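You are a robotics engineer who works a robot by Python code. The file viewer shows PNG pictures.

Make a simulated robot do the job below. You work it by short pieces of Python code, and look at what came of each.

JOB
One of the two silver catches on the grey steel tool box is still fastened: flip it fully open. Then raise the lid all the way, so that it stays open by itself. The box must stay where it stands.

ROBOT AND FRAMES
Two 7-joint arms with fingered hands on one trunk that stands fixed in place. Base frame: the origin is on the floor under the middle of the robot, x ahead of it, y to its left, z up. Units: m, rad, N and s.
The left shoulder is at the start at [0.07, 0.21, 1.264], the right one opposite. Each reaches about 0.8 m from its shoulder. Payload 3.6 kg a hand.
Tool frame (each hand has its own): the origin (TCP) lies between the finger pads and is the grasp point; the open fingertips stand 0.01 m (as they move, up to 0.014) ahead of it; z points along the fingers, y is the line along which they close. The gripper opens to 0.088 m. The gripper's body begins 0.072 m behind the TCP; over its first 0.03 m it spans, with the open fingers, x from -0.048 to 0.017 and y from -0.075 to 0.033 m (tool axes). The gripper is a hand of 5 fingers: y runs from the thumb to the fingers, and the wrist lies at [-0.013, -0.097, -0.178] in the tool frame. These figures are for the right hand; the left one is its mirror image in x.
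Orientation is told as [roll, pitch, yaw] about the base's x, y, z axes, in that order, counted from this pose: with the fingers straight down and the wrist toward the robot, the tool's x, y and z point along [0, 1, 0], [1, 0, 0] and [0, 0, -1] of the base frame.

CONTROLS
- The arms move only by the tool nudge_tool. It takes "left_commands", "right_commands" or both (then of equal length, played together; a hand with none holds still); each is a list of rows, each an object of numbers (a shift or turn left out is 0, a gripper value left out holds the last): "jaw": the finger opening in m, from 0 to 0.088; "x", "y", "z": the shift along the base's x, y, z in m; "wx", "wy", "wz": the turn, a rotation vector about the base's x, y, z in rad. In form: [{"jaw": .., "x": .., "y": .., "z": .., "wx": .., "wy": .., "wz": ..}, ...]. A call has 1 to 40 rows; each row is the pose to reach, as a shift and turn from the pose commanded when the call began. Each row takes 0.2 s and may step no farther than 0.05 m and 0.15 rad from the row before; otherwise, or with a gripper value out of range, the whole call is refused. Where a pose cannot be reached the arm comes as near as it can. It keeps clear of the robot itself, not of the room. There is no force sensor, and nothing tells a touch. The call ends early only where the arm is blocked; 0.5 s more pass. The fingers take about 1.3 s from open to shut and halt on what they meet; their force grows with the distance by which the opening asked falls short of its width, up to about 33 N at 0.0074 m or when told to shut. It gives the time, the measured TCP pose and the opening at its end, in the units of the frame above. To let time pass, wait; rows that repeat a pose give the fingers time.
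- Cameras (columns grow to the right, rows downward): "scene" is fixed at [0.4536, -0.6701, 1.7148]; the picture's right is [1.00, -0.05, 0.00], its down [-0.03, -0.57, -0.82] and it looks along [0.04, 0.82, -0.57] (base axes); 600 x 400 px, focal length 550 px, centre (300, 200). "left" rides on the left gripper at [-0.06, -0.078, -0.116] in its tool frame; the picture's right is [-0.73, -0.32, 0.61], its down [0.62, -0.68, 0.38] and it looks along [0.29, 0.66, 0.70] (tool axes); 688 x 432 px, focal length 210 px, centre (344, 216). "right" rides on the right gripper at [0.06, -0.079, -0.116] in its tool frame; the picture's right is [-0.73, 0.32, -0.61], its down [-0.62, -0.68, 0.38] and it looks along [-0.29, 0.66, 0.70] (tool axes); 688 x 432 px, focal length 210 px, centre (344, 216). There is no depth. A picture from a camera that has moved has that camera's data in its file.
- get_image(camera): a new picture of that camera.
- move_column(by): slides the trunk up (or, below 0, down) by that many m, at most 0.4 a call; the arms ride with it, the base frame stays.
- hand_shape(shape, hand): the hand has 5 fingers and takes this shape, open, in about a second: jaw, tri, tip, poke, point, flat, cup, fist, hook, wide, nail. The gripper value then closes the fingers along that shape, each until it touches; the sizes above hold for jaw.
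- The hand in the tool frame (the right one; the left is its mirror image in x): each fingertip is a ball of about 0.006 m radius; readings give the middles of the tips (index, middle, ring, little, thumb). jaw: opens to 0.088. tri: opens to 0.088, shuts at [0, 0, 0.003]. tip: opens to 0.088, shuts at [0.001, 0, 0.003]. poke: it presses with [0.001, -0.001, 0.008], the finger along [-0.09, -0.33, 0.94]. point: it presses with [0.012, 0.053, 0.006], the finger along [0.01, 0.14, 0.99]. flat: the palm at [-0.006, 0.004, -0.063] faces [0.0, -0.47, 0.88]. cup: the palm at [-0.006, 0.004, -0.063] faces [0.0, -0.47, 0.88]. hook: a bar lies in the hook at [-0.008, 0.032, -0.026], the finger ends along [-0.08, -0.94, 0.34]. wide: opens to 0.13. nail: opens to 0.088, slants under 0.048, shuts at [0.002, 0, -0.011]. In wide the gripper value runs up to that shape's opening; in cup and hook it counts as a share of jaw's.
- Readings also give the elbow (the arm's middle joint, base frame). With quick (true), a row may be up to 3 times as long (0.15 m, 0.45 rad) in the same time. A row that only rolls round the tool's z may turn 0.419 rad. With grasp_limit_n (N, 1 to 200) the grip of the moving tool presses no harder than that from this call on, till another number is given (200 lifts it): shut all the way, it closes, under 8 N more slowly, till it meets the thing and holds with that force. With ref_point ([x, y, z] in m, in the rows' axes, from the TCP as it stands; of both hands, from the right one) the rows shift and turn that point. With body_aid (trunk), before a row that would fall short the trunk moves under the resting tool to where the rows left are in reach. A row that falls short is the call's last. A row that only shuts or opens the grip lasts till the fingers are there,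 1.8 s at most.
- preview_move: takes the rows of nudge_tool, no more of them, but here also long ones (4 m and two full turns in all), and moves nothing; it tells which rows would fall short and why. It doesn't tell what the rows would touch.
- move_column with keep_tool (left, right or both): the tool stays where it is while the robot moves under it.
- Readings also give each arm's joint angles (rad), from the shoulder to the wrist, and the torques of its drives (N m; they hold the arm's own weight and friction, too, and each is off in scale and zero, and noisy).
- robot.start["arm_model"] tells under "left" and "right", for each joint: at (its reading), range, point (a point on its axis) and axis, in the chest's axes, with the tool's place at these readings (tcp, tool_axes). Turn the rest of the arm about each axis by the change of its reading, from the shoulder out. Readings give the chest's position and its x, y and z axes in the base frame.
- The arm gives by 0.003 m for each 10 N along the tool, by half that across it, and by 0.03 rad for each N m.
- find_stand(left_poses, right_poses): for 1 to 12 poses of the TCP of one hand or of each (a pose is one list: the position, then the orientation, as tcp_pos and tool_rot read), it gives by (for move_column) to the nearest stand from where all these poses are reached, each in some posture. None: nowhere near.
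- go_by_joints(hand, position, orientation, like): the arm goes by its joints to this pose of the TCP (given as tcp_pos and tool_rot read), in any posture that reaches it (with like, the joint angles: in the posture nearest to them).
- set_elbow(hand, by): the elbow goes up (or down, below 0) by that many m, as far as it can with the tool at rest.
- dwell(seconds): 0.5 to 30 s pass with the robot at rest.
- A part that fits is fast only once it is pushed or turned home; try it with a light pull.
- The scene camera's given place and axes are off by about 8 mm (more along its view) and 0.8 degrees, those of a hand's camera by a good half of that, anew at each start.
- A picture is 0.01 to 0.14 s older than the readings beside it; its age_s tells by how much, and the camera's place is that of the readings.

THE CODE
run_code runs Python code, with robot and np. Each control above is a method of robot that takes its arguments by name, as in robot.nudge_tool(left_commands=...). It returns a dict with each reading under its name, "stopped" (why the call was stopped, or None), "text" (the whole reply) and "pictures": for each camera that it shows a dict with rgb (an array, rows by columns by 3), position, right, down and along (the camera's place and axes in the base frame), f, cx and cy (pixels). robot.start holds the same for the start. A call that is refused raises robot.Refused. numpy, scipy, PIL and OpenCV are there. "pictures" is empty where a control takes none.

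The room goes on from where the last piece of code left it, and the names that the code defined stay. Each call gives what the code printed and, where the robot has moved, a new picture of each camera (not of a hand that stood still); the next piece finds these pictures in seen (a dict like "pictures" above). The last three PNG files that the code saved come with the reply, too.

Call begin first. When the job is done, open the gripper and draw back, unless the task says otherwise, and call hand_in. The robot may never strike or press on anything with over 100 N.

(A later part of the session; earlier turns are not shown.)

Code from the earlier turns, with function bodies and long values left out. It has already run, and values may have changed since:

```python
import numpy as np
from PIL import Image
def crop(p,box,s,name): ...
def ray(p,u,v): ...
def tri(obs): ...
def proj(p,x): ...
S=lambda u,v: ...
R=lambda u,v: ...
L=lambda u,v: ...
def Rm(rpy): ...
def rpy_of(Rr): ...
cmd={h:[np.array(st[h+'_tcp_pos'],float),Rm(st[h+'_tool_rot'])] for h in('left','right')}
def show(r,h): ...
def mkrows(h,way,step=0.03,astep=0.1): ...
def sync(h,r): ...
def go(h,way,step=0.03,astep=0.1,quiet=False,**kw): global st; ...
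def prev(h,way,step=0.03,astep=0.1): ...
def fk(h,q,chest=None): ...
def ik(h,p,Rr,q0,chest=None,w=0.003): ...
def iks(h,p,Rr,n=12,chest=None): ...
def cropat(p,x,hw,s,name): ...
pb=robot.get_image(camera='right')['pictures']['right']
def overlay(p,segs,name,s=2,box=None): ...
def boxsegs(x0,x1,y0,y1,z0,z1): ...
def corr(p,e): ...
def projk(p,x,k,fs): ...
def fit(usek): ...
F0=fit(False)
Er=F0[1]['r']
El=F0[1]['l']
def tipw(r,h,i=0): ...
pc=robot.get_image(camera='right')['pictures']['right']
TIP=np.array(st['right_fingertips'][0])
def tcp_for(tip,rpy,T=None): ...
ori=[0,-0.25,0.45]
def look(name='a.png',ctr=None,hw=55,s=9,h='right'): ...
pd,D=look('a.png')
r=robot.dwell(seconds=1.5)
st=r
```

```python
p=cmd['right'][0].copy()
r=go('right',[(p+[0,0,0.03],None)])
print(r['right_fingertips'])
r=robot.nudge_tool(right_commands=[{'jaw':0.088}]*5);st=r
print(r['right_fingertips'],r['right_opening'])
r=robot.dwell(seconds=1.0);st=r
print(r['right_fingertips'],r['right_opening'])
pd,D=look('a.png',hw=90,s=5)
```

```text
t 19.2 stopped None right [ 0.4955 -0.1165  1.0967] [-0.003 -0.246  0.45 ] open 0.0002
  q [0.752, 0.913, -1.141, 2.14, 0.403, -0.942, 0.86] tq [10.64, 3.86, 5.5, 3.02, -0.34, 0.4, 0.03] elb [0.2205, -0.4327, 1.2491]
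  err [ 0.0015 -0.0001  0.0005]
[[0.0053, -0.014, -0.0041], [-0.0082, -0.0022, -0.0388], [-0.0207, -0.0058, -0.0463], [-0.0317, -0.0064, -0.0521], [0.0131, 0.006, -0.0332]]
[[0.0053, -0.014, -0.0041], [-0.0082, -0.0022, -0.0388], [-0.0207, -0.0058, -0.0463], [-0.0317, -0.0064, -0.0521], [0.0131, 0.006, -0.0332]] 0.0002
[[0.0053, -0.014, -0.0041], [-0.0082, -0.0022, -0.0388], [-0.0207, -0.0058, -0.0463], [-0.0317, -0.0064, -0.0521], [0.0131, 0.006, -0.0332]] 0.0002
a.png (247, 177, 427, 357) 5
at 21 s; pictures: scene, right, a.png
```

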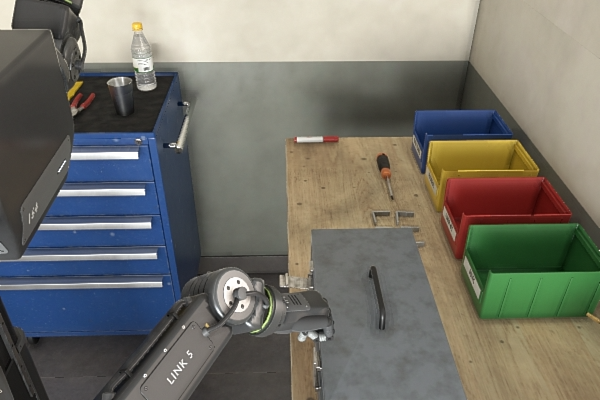

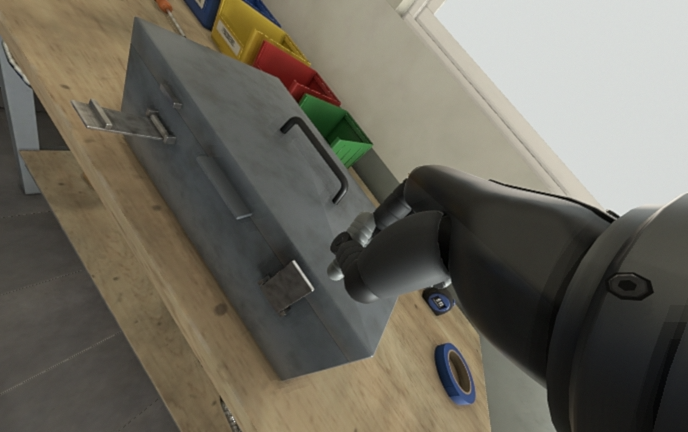

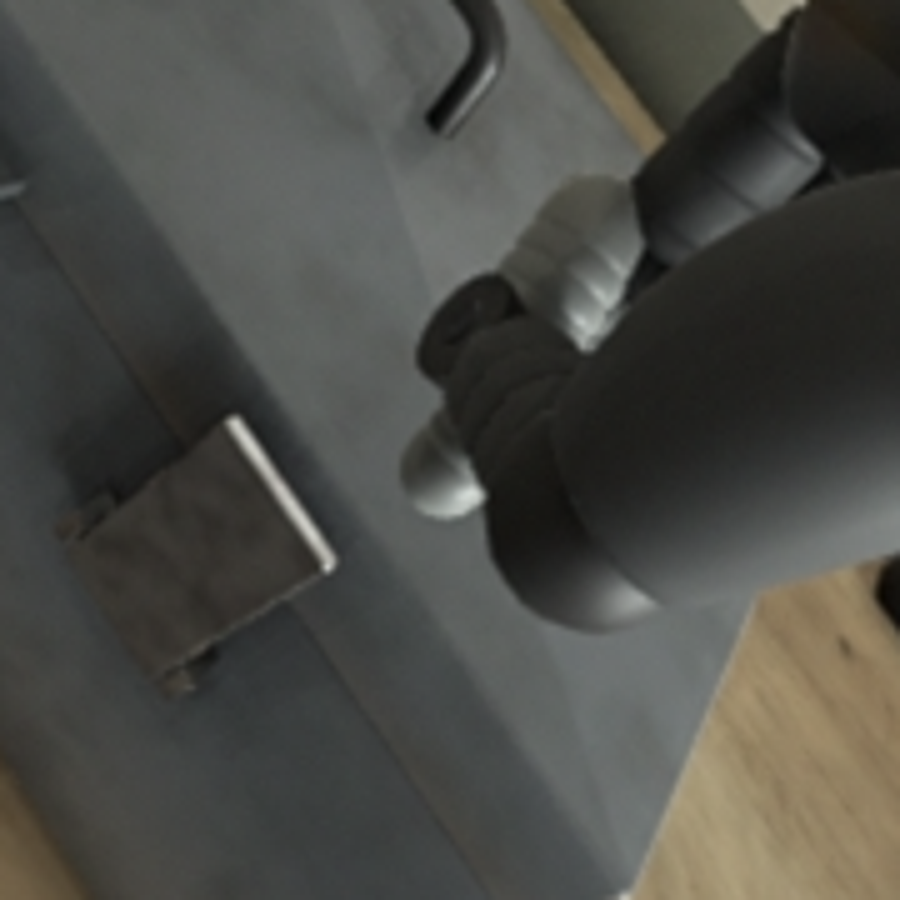

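```python
r=robot.hand_shape(shape='jaw',hand='right');r=robot.dwell(seconds=1.0);print(r['right_fingertips'],r['right_opening'])
r=robot.hand_shape(shape='poke',hand='right');print(r['right_fingertips'],r['right_opening'])
r=robot.dwell(seconds=1.5);st=r
print(r['right_fingertips'],r['right_opening'])
pd,D=look('a.png',hw=90,s=5)
```

```text
[[0.0048, 0.0461, 0.0025], [-0.0093, 0.0494, 0.0035], [-0.0227, 0.0504, -0.0008], [-0.0355, 0.0478, -0.0155], [-0.0008, -0.0502, 0.0008]] 0.0818
[[0.0008, 0.0044, 0.004], [-0.0073, -0.0027, -0.0345], [-0.0203, -0.0052, -0.042], [-0.0326, -0.0074, -0.047], [0.0102, 0.0013, -0.0334]] 0.0
[[0.0026, 0.0012, 0.0025], [-0.0082, -0.0034, -0.0397], [-0.0216, -0.006, -0.0463], [-0.0322, -0.0065, -0.0514], [0.0053, -0.0026, -0.0347]] 0.0
a.png (251, 163, 431, 343) 5
at 27 s; pictures: scene, a.png
```

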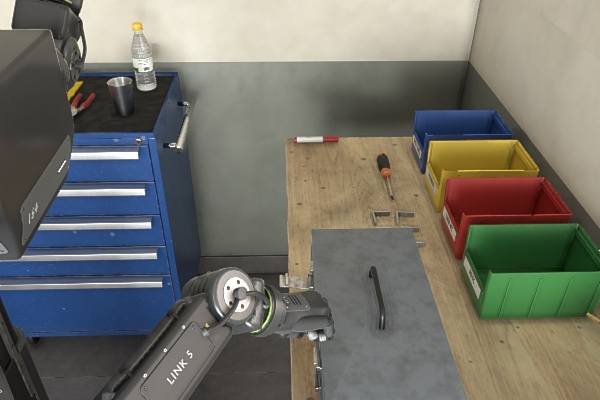

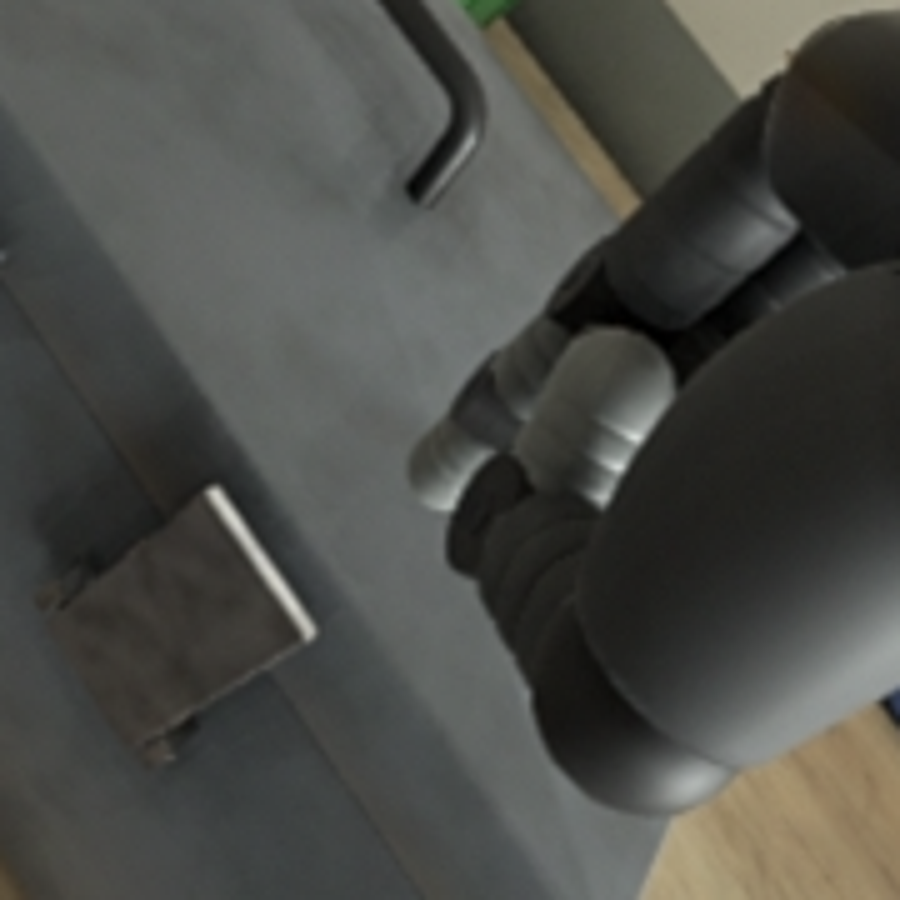

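```python
TIP=np.array(st['right_fingertips'][0])
def tipgo(t,o=None,step=0.01,**kw):
    o=ori if o is None else o
    ts=[t] if np.ndim(t)==1 else t
    r=go('right',[(tcp_for(a,o),o) for a in ts],step=step,quiet=True,**kw)
    print('tip',tipw(r,'right'),'cmd',np.array(ts[-1]),'loc',r['right_fingertips'][0],'tq',r['right_joint torques'],'rot',r['right_tool_rot'])
    return r
tipgo([[0.504,-0.111,1.075],[0.504,-0.111,1.058]])
st=robot.dwell(seconds=0.5);print(tipw(st,'right'))
pd,D=look('a.png')
for n in ['cL','cR','pivR','FR']: print(n,(proj(pd,F0[0][n])-D(0,0)[1:])*9)
def sc(name='b.png',box=(265,300,365,400),s=9): crop(robot.get_image(camera='scene')['pictures']['scene'],box,s,name)
sc()
```

```text
tip [ 0.5036 -0.1103  1.0579] cmd [ 0.504 -0.111  1.058] loc [0.0026, 0.0012, 0.0025] tq [9.81, 3.12, 5.32, 3.21, -0.45, 0.47, 0.11] rot [-0.002, -0.247, 0.449]
[ 0.5035 -0.1104  1.0578]
a.png (287, 197, 397, 307) 9
cL [276.3088 446.353 ]
cR [483.0393 742.2987]
pivR [ 144.6585 1009.2855]
FR [1091.5243 1454.4485]
at 29 s; pictures: scene, right, a.png, b.png
```

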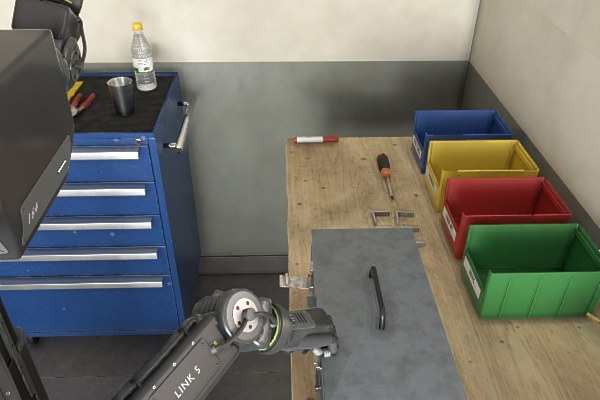

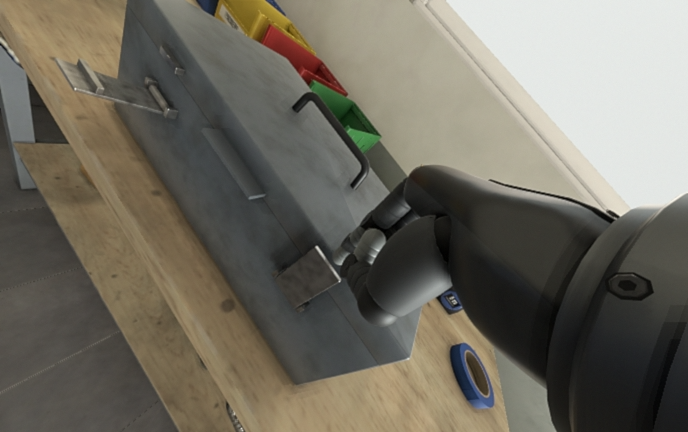

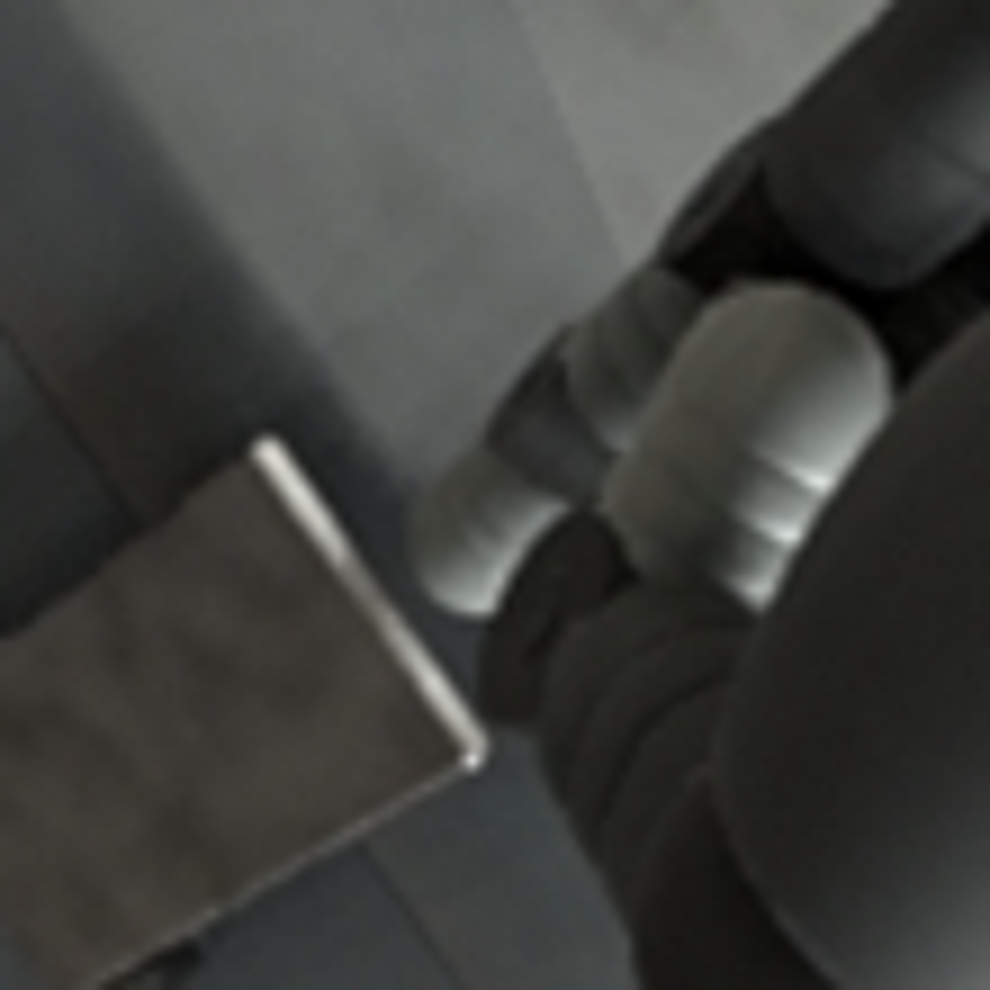

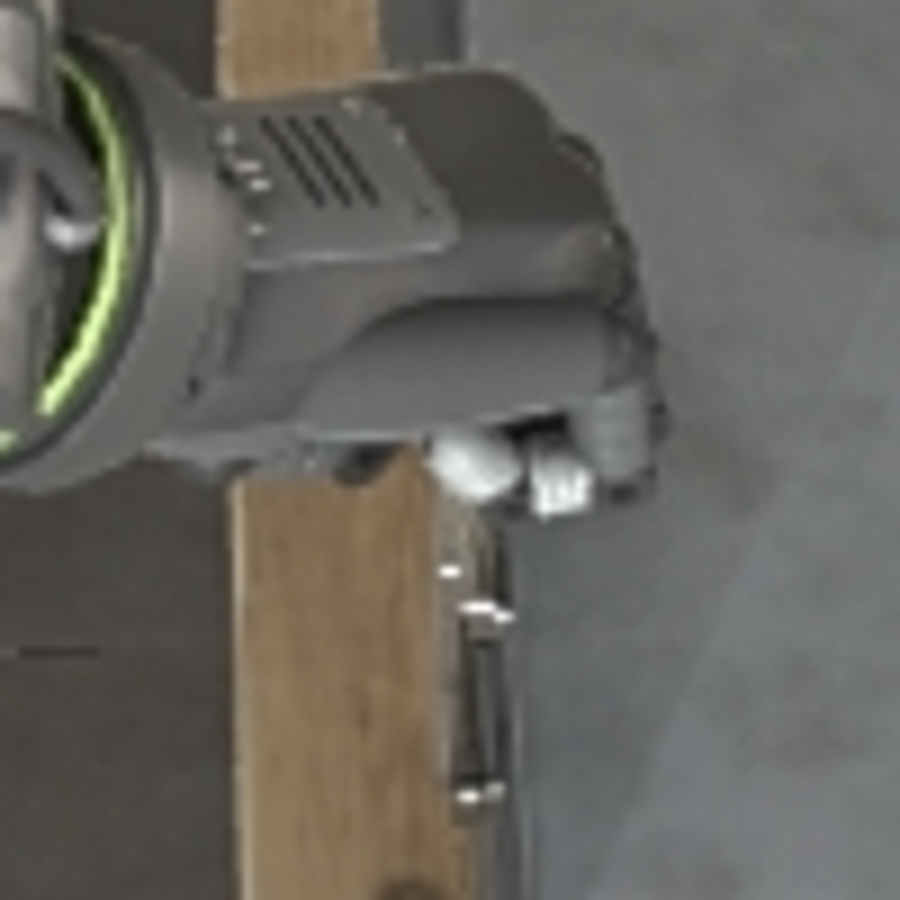

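```python
tipgo([0.504,-0.111,1.051],step=0.003)
pd,D=look('a.png')
tipgo([0.503,-0.111,1.046],step=0.002)
pd,D=look('b.png')
for n in ['cL','cR']: print(n,(proj(pd,F0[0][n])-D(0,0)[1:])*9)
```

```text
tip [ 0.5037 -0.1119  1.0505] cmd [ 0.504 -0.111  1.051] loc [0.0026, 0.0012, 0.0025] tq [9.91, 2.99, 4.72, 2.83, -0.16, 0.32, 0.0] rot [-0.002, -0.247, 0.449]
a.png (285, 199, 395, 309) 9
tip [ 0.5028 -0.1123  1.0457] cmd [ 0.503 -0.111  1.046] loc [0.0022, 0.0002, 0.0026] tq [9.31, 3.89, 4.97, 3.75, -0.29, 0.41, 0.1] rot [-0.002, -0.245, 0.449]
b.png (286, 202, 396, 312) 9
cL [365.3835 349.7309]
cR [584.5388 660.5615]
at 31 s; pictures: scene, right, a.png, b.png
```

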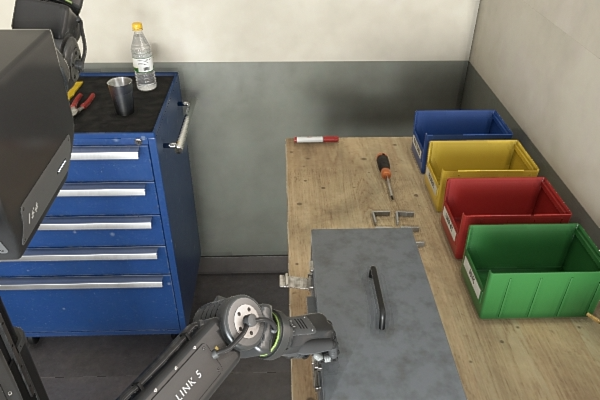

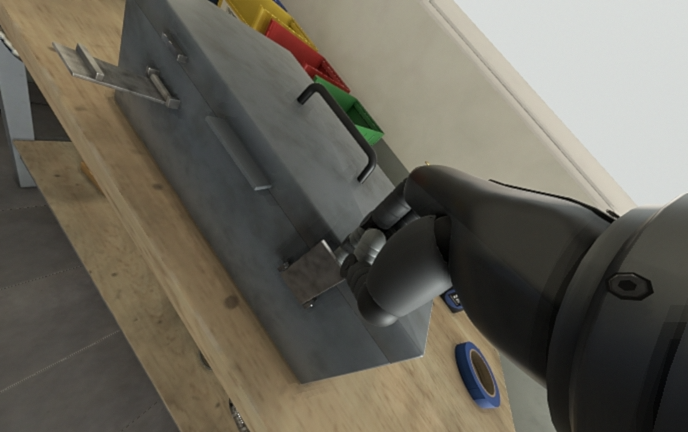

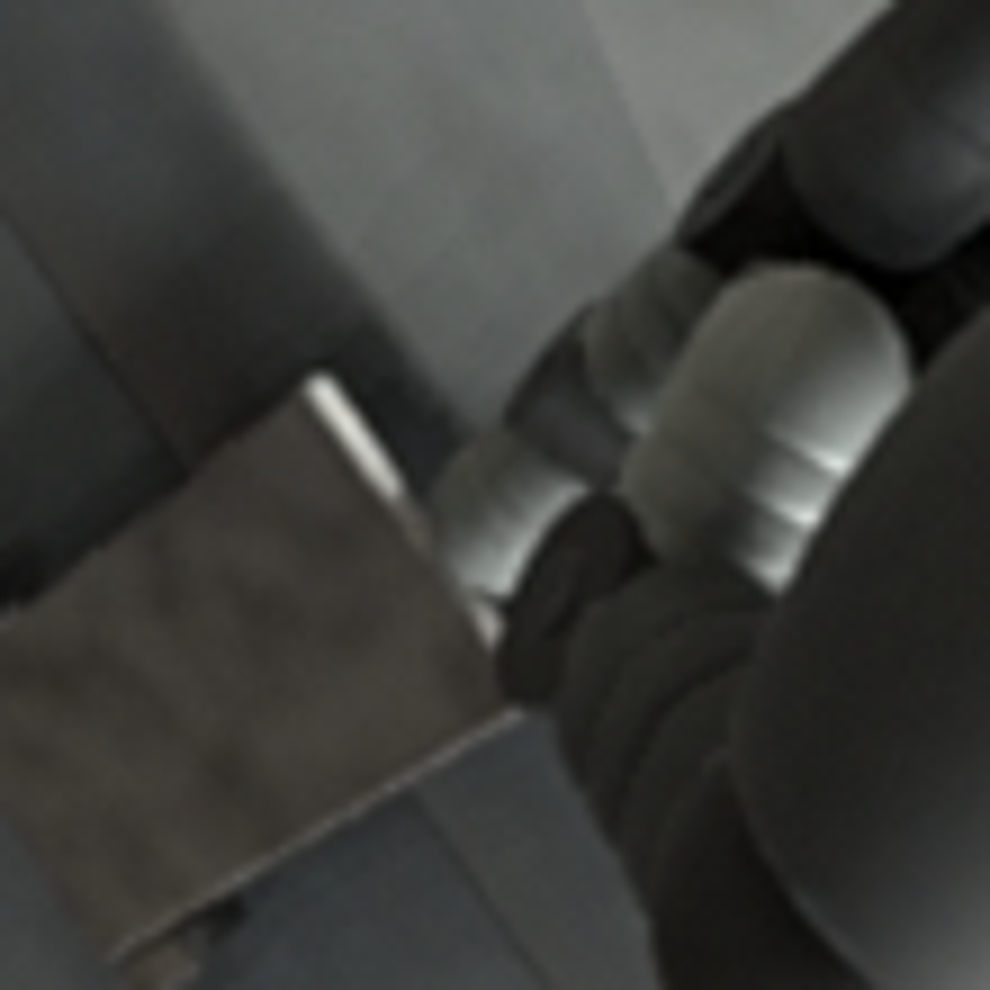

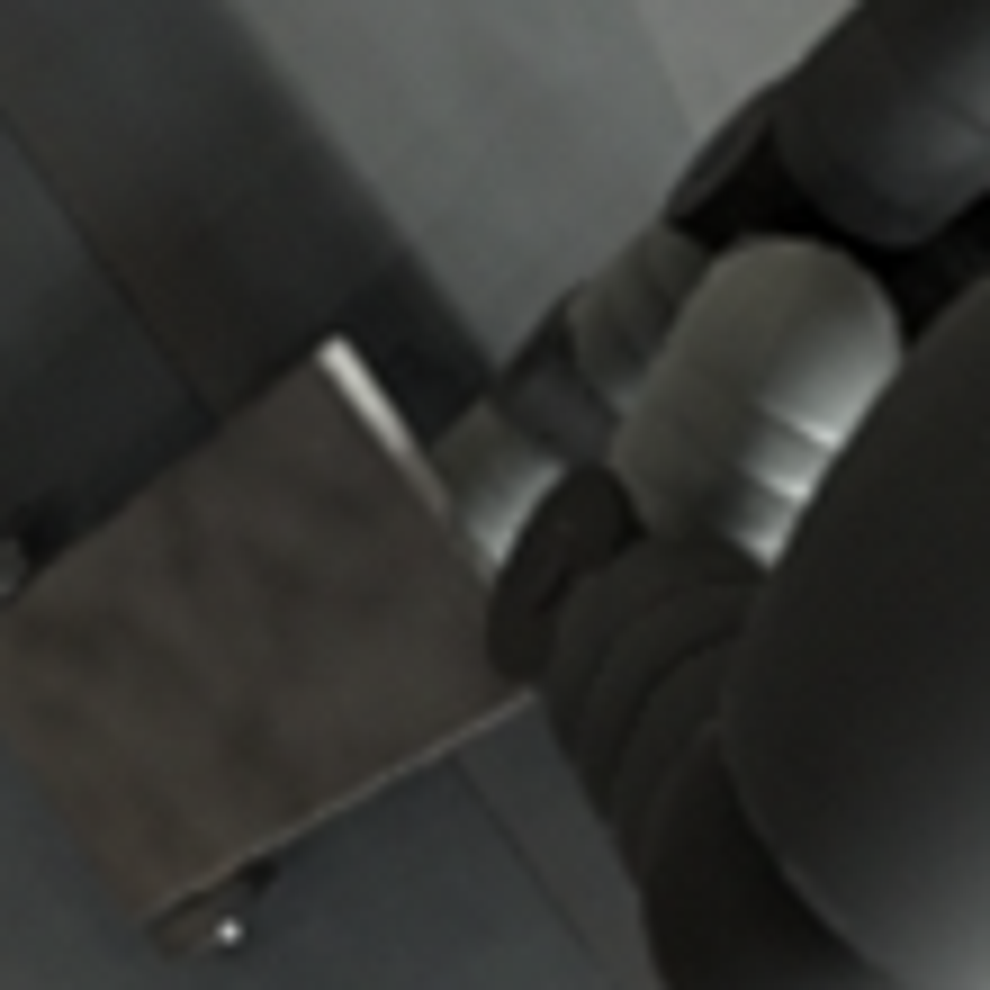

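```python
piv=np.array([0.501,-0.111,0.992])
def arc(deg,r=0.052,o=0.0045):
    t=np.radians(deg);return piv+np.array([-r*np.sin(t)+o*np.cos(t),0,r*np.cos(t)+o*np.sin(t)])
tipgo([arc(a) for a in (5,8,12)],step=0.002)
pd,D=look('a.png',hw=70,s=7)
tipgo([arc(a) for a in (18,24,30)],step=0.003)
pd,D=look('b.png',hw=70,s=7)
sc('c.png')
```

```text
tip [ 0.4923 -0.1129  1.0432] cmd [ 0.4946 -0.111   1.0438] loc [0.0022, -0.0006, 0.0028] tq [9.16, 3.96, 4.99, 3.94, -0.27, 0.38, 0.09] rot [-0.002, -0.247, 0.449]
a.png (268, 188, 408, 328) 7
tip [ 0.484  -0.1114  1.0413] cmd [ 0.4789 -0.111   1.0393] loc [0.0007, 0.0037, 0.0035] tq [8.43, 4.16, 4.7, 3.76, -0.29, 0.4, 0.1] rot [-0.002, -0.247, 0.449]
b.png (274, 181, 414, 321) 7
at 35 s; pictures: scene, right, a.png, b.png, c.png
```

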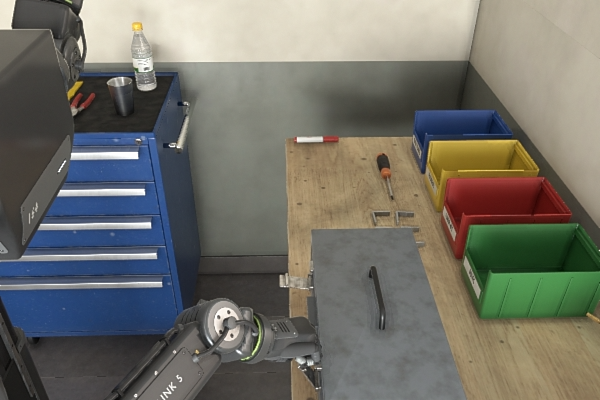

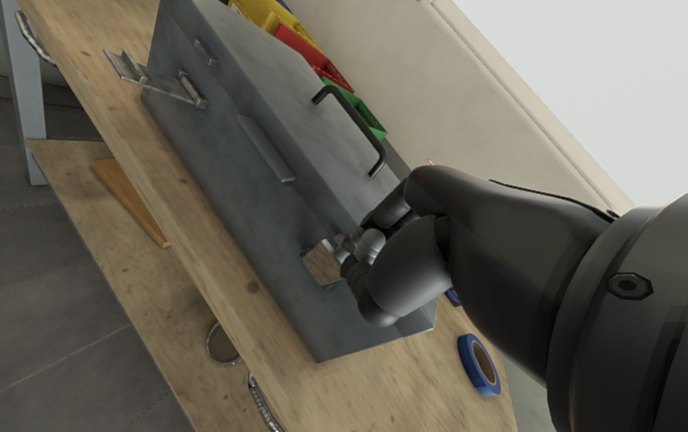

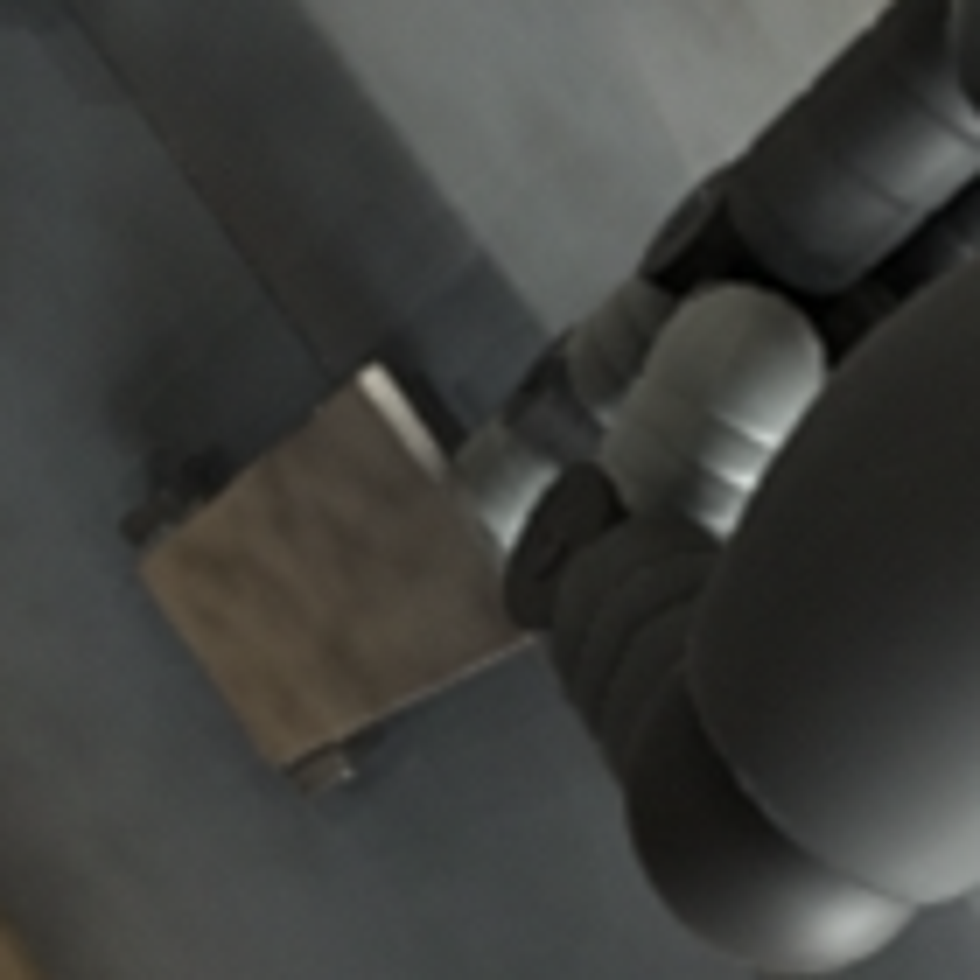

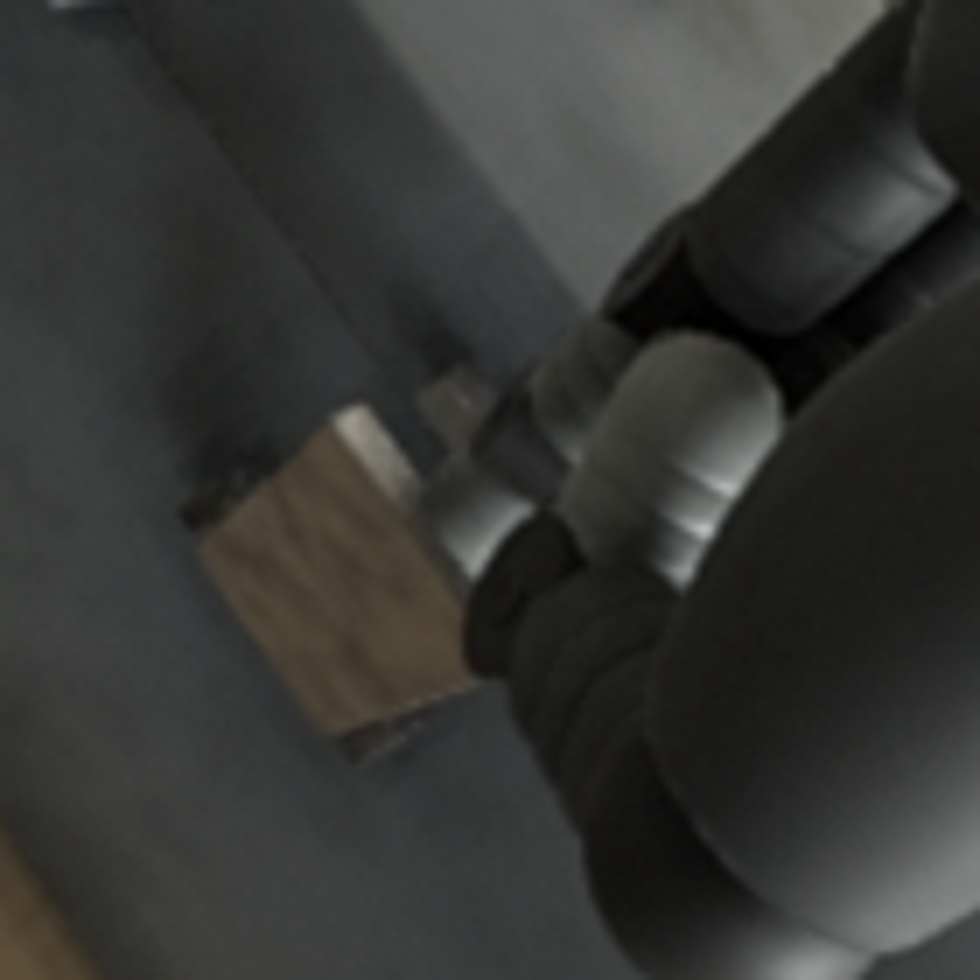

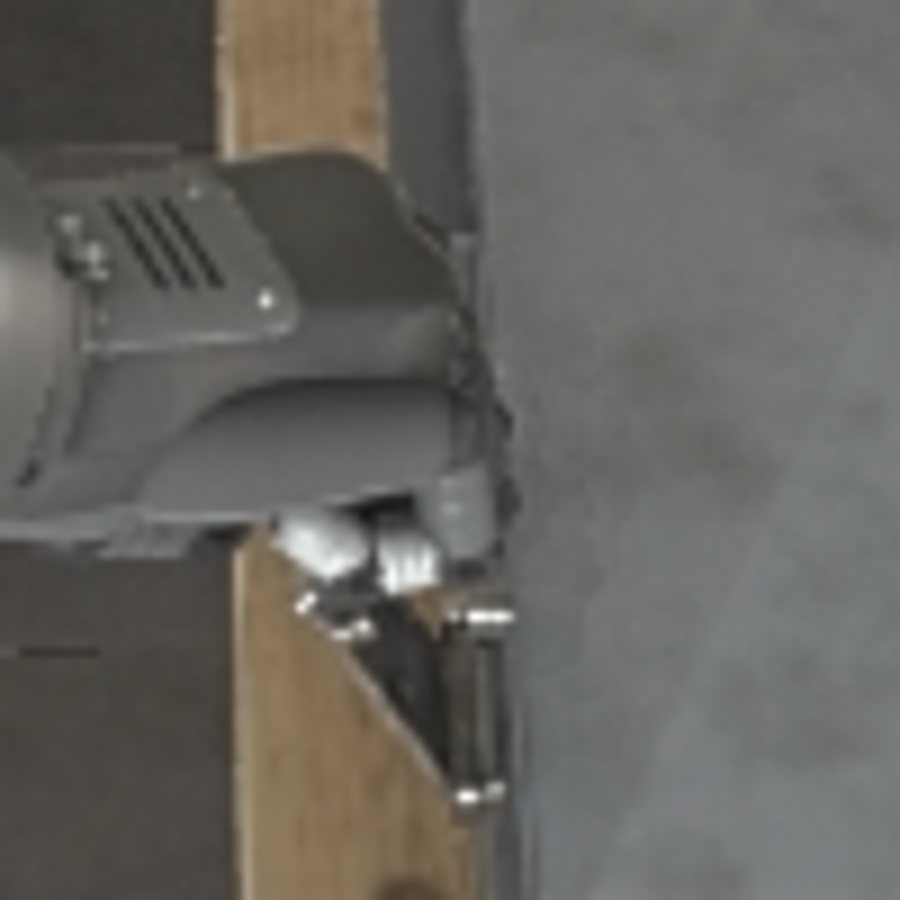

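```python
tipgo([arc(a,0.051) for a in (38,46,54)],step=0.004)
sc('a.png')
tipgo([arc(a,0.051) for a in (61,68,75)],step=0.004)
pd,D=look('b.png',hw=70,s=7)
sc('c.png')
```

```text
tip [ 0.4625 -0.1123  1.0271] cmd [ 0.4624 -0.111   1.0256] loc [0.0024, 0.0016, 0.0027] tq [7.81, 4.14, 4.43, 3.77, -0.35, 0.19, 0.08] rot [-0.002, -0.247, 0.449]
tip [ 0.4545 -0.113   1.011 ] cmd [ 0.4529 -0.111   1.0095] loc [0.0013, 0.0017, 0.003] tq [8.16, 4.13, 4.47, 3.56, -0.32, 0.28, 0.04] rot [-0.002, -0.247, 0.449]
b.png (271, 182, 411, 322) 7
at 38 s; pictures: scene, right, a.png, b.png, c.png
```

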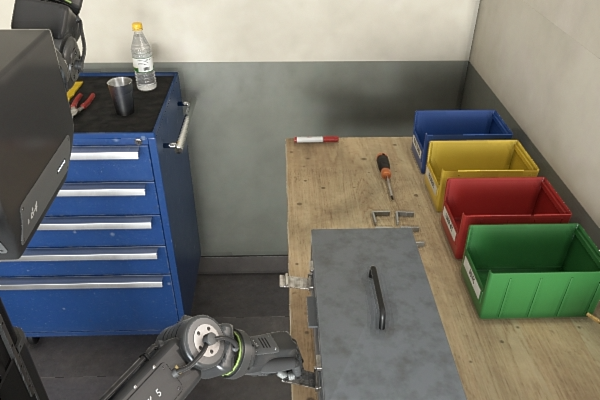

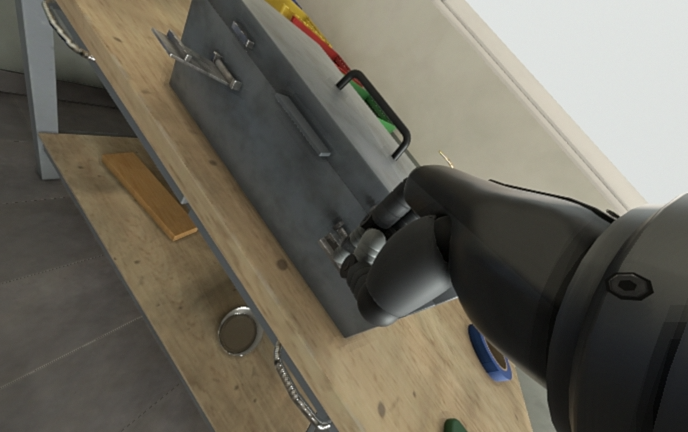

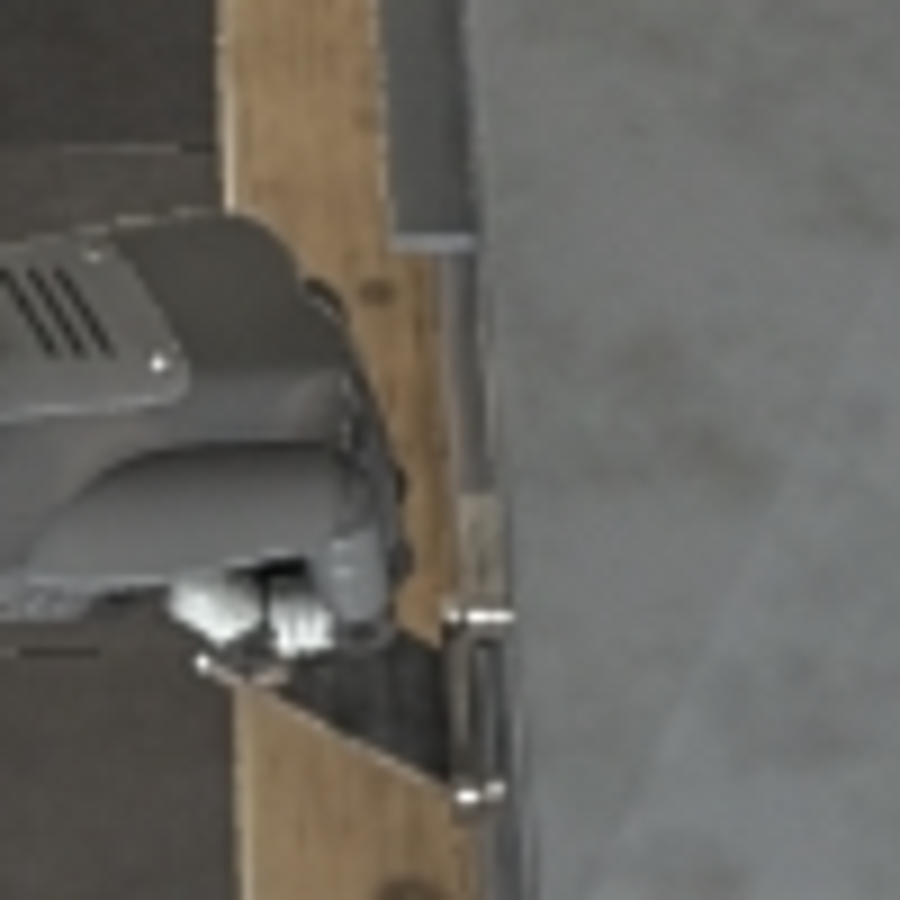

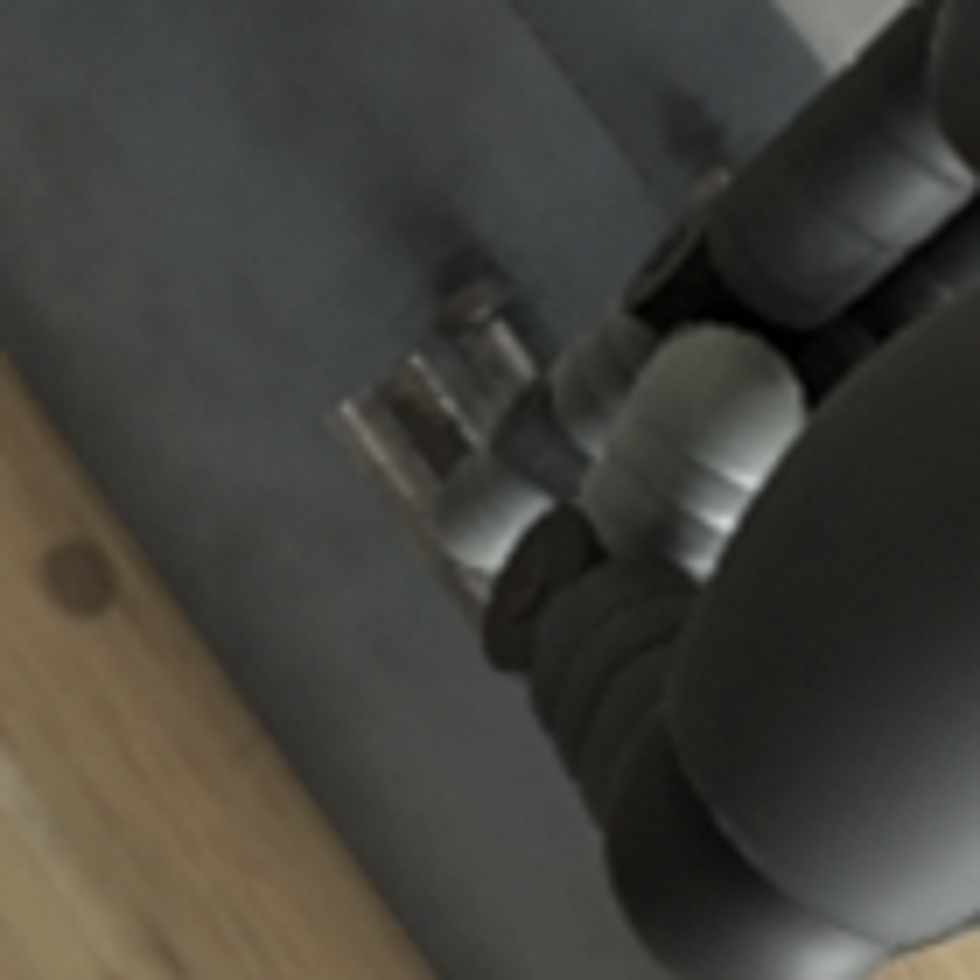

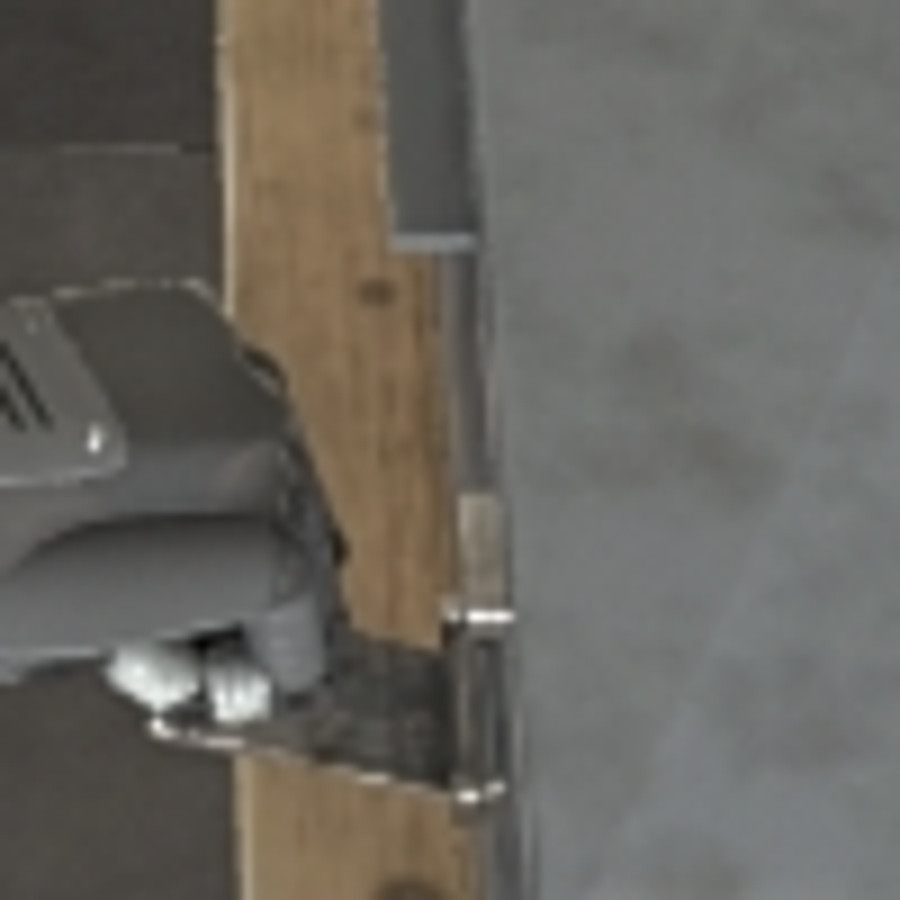

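```python
ims=[]
def grab(box=(265,340,335,400),s=7):
    p=robot.get_image(camera='scene')['pictures']['scene']
    im=Image.fromarray(p['rgb']).crop(box);return im.resize((im.width*s,im.height*s),Image.BICUBIC)
def sheet(ims,name,cols=2):
    w,h=ims[0].size;o=Image.new('RGB',(w*cols,h*((len(ims)+cols-1)//cols)))
    for i,m in enumerate(ims):o.paste(m,((i%cols)*w,(i//cols)*h))
    o.save(name)
for a in (80,85,90,94):
    r=tipgo(arc(a,0.052),step=0.003); ims.append(grab())
    if tipw(r,'right')[2]-arc(a,0.052)[2]>0.004: break
sheet(ims,'a.png')
pd,D=look('b.png',hw=70,s=7)
```

```text
tip [ 0.4546 -0.1133  1.0045] cmd [ 0.4506 -0.111   1.0055] loc [0.0007, 0.0051, 0.0042] tq [7.58, 3.71, 4.43, 3.56, -0.41, 0.29, 0.08] rot [-0.002, -0.247, 0.449]
tip [ 0.4503 -0.1128  1.0005] cmd [ 0.4496 -0.111   1.001 ] loc [0.0016, 0.0025, 0.0023] tq [7.46, 3.68, 4.15, 3.5, -0.25, 0.36, 0.06] rot [-0.002, -0.247, 0.449]
tip [ 0.4513 -0.1123  0.9999] cmd [ 0.449  -0.111   0.9965] loc [0.0016, 0.0039, 0.0025] tq [3.79, 5.28, 1.87, 0.79, 0.27, -0.6, -0.04] rot [-0.002, -0.254, 0.45]
tip [ 0.4512 -0.1122  0.9997] cmd [ 0.4488 -0.111   0.9929] loc [0.0016, 0.0039, 0.0025] tq [1.04, 4.13, -1.0, -0.47, 1.12, -0.8, -0.09] rot [-0.002, -0.258, 0.449]
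b.png (274, 183, 414, 323) 7
at 42 s; pictures: scene, right, a.png, b.png
```

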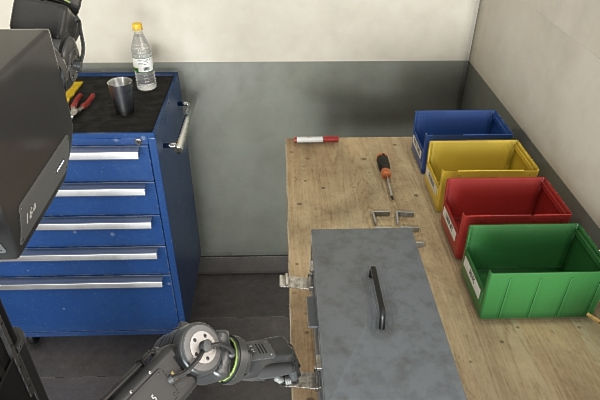

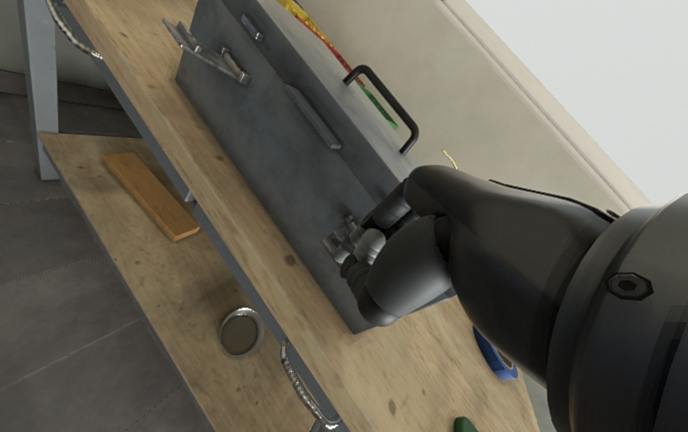

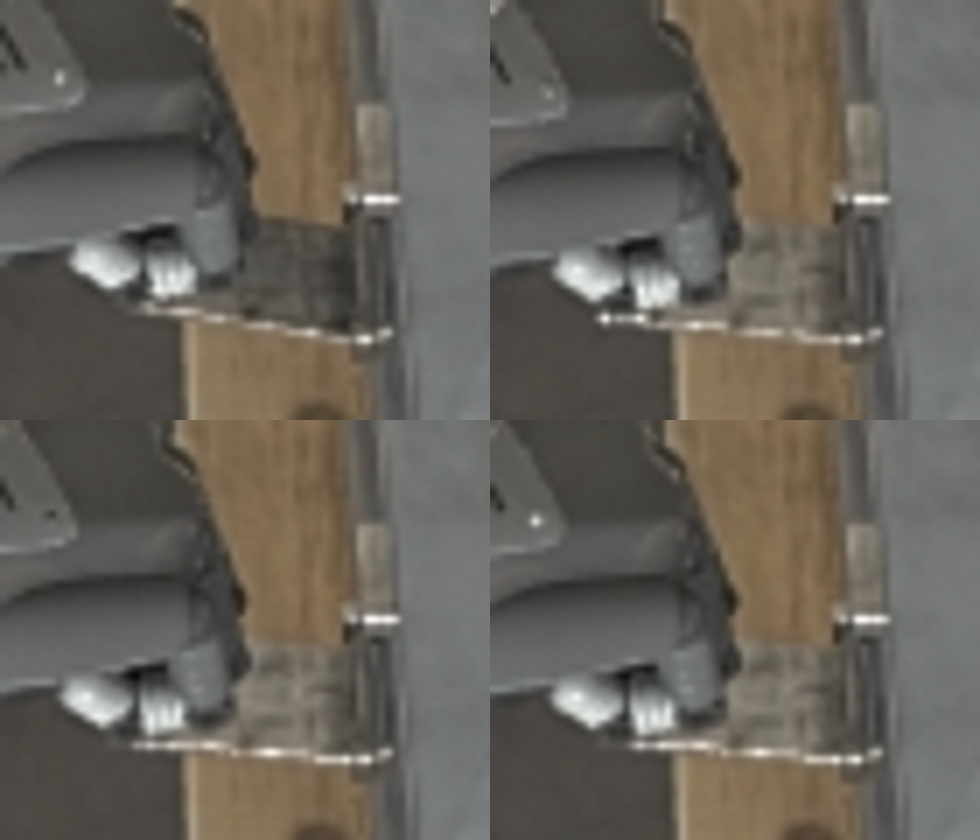

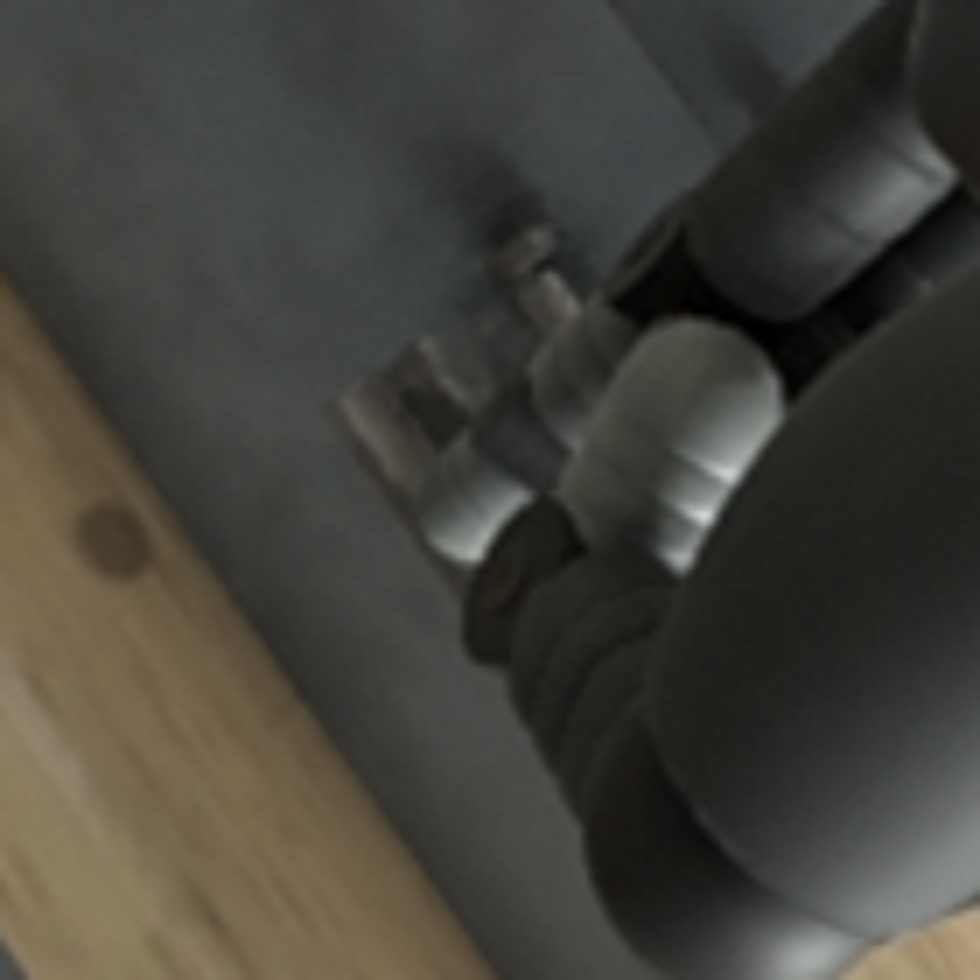

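```python
tipgo([[0.4485,-0.111,1.003],[0.446,-0.111,1.02],[0.44,-0.111,1.07]],step=0.008)
tipgo([[0.45,-0.09,1.11]],step=0.02)
pd,D=look('b.png',ctr=[0.5,0,1.0],hw=130,s=4)
sc('a.png',(260,220,440,400),6)
```

```text
tip [ 0.4406 -0.1117  1.0696] cmd [ 0.44  -0.111  1.07 ] loc [0.0016, 0.0012, 0.0026] tq [8.93, 4.45, 4.91, 3.61, -0.38, 0.31, 0.02] rot [-0.003, -0.249, 0.451]
tip [ 0.4501 -0.0898  1.1094] cmd [ 0.45 -0.09  1.11] loc [0.0016, 0.0012, 0.0026] tq [9.57, 2.93, 5.02, 3.16, -0.42, 0.45, 0.06] rot [-0.004, -0.249, 0.451]
b.png (127, 89, 387, 349) 4
at 46 s; pictures: scene, right, b.png, a.png
```

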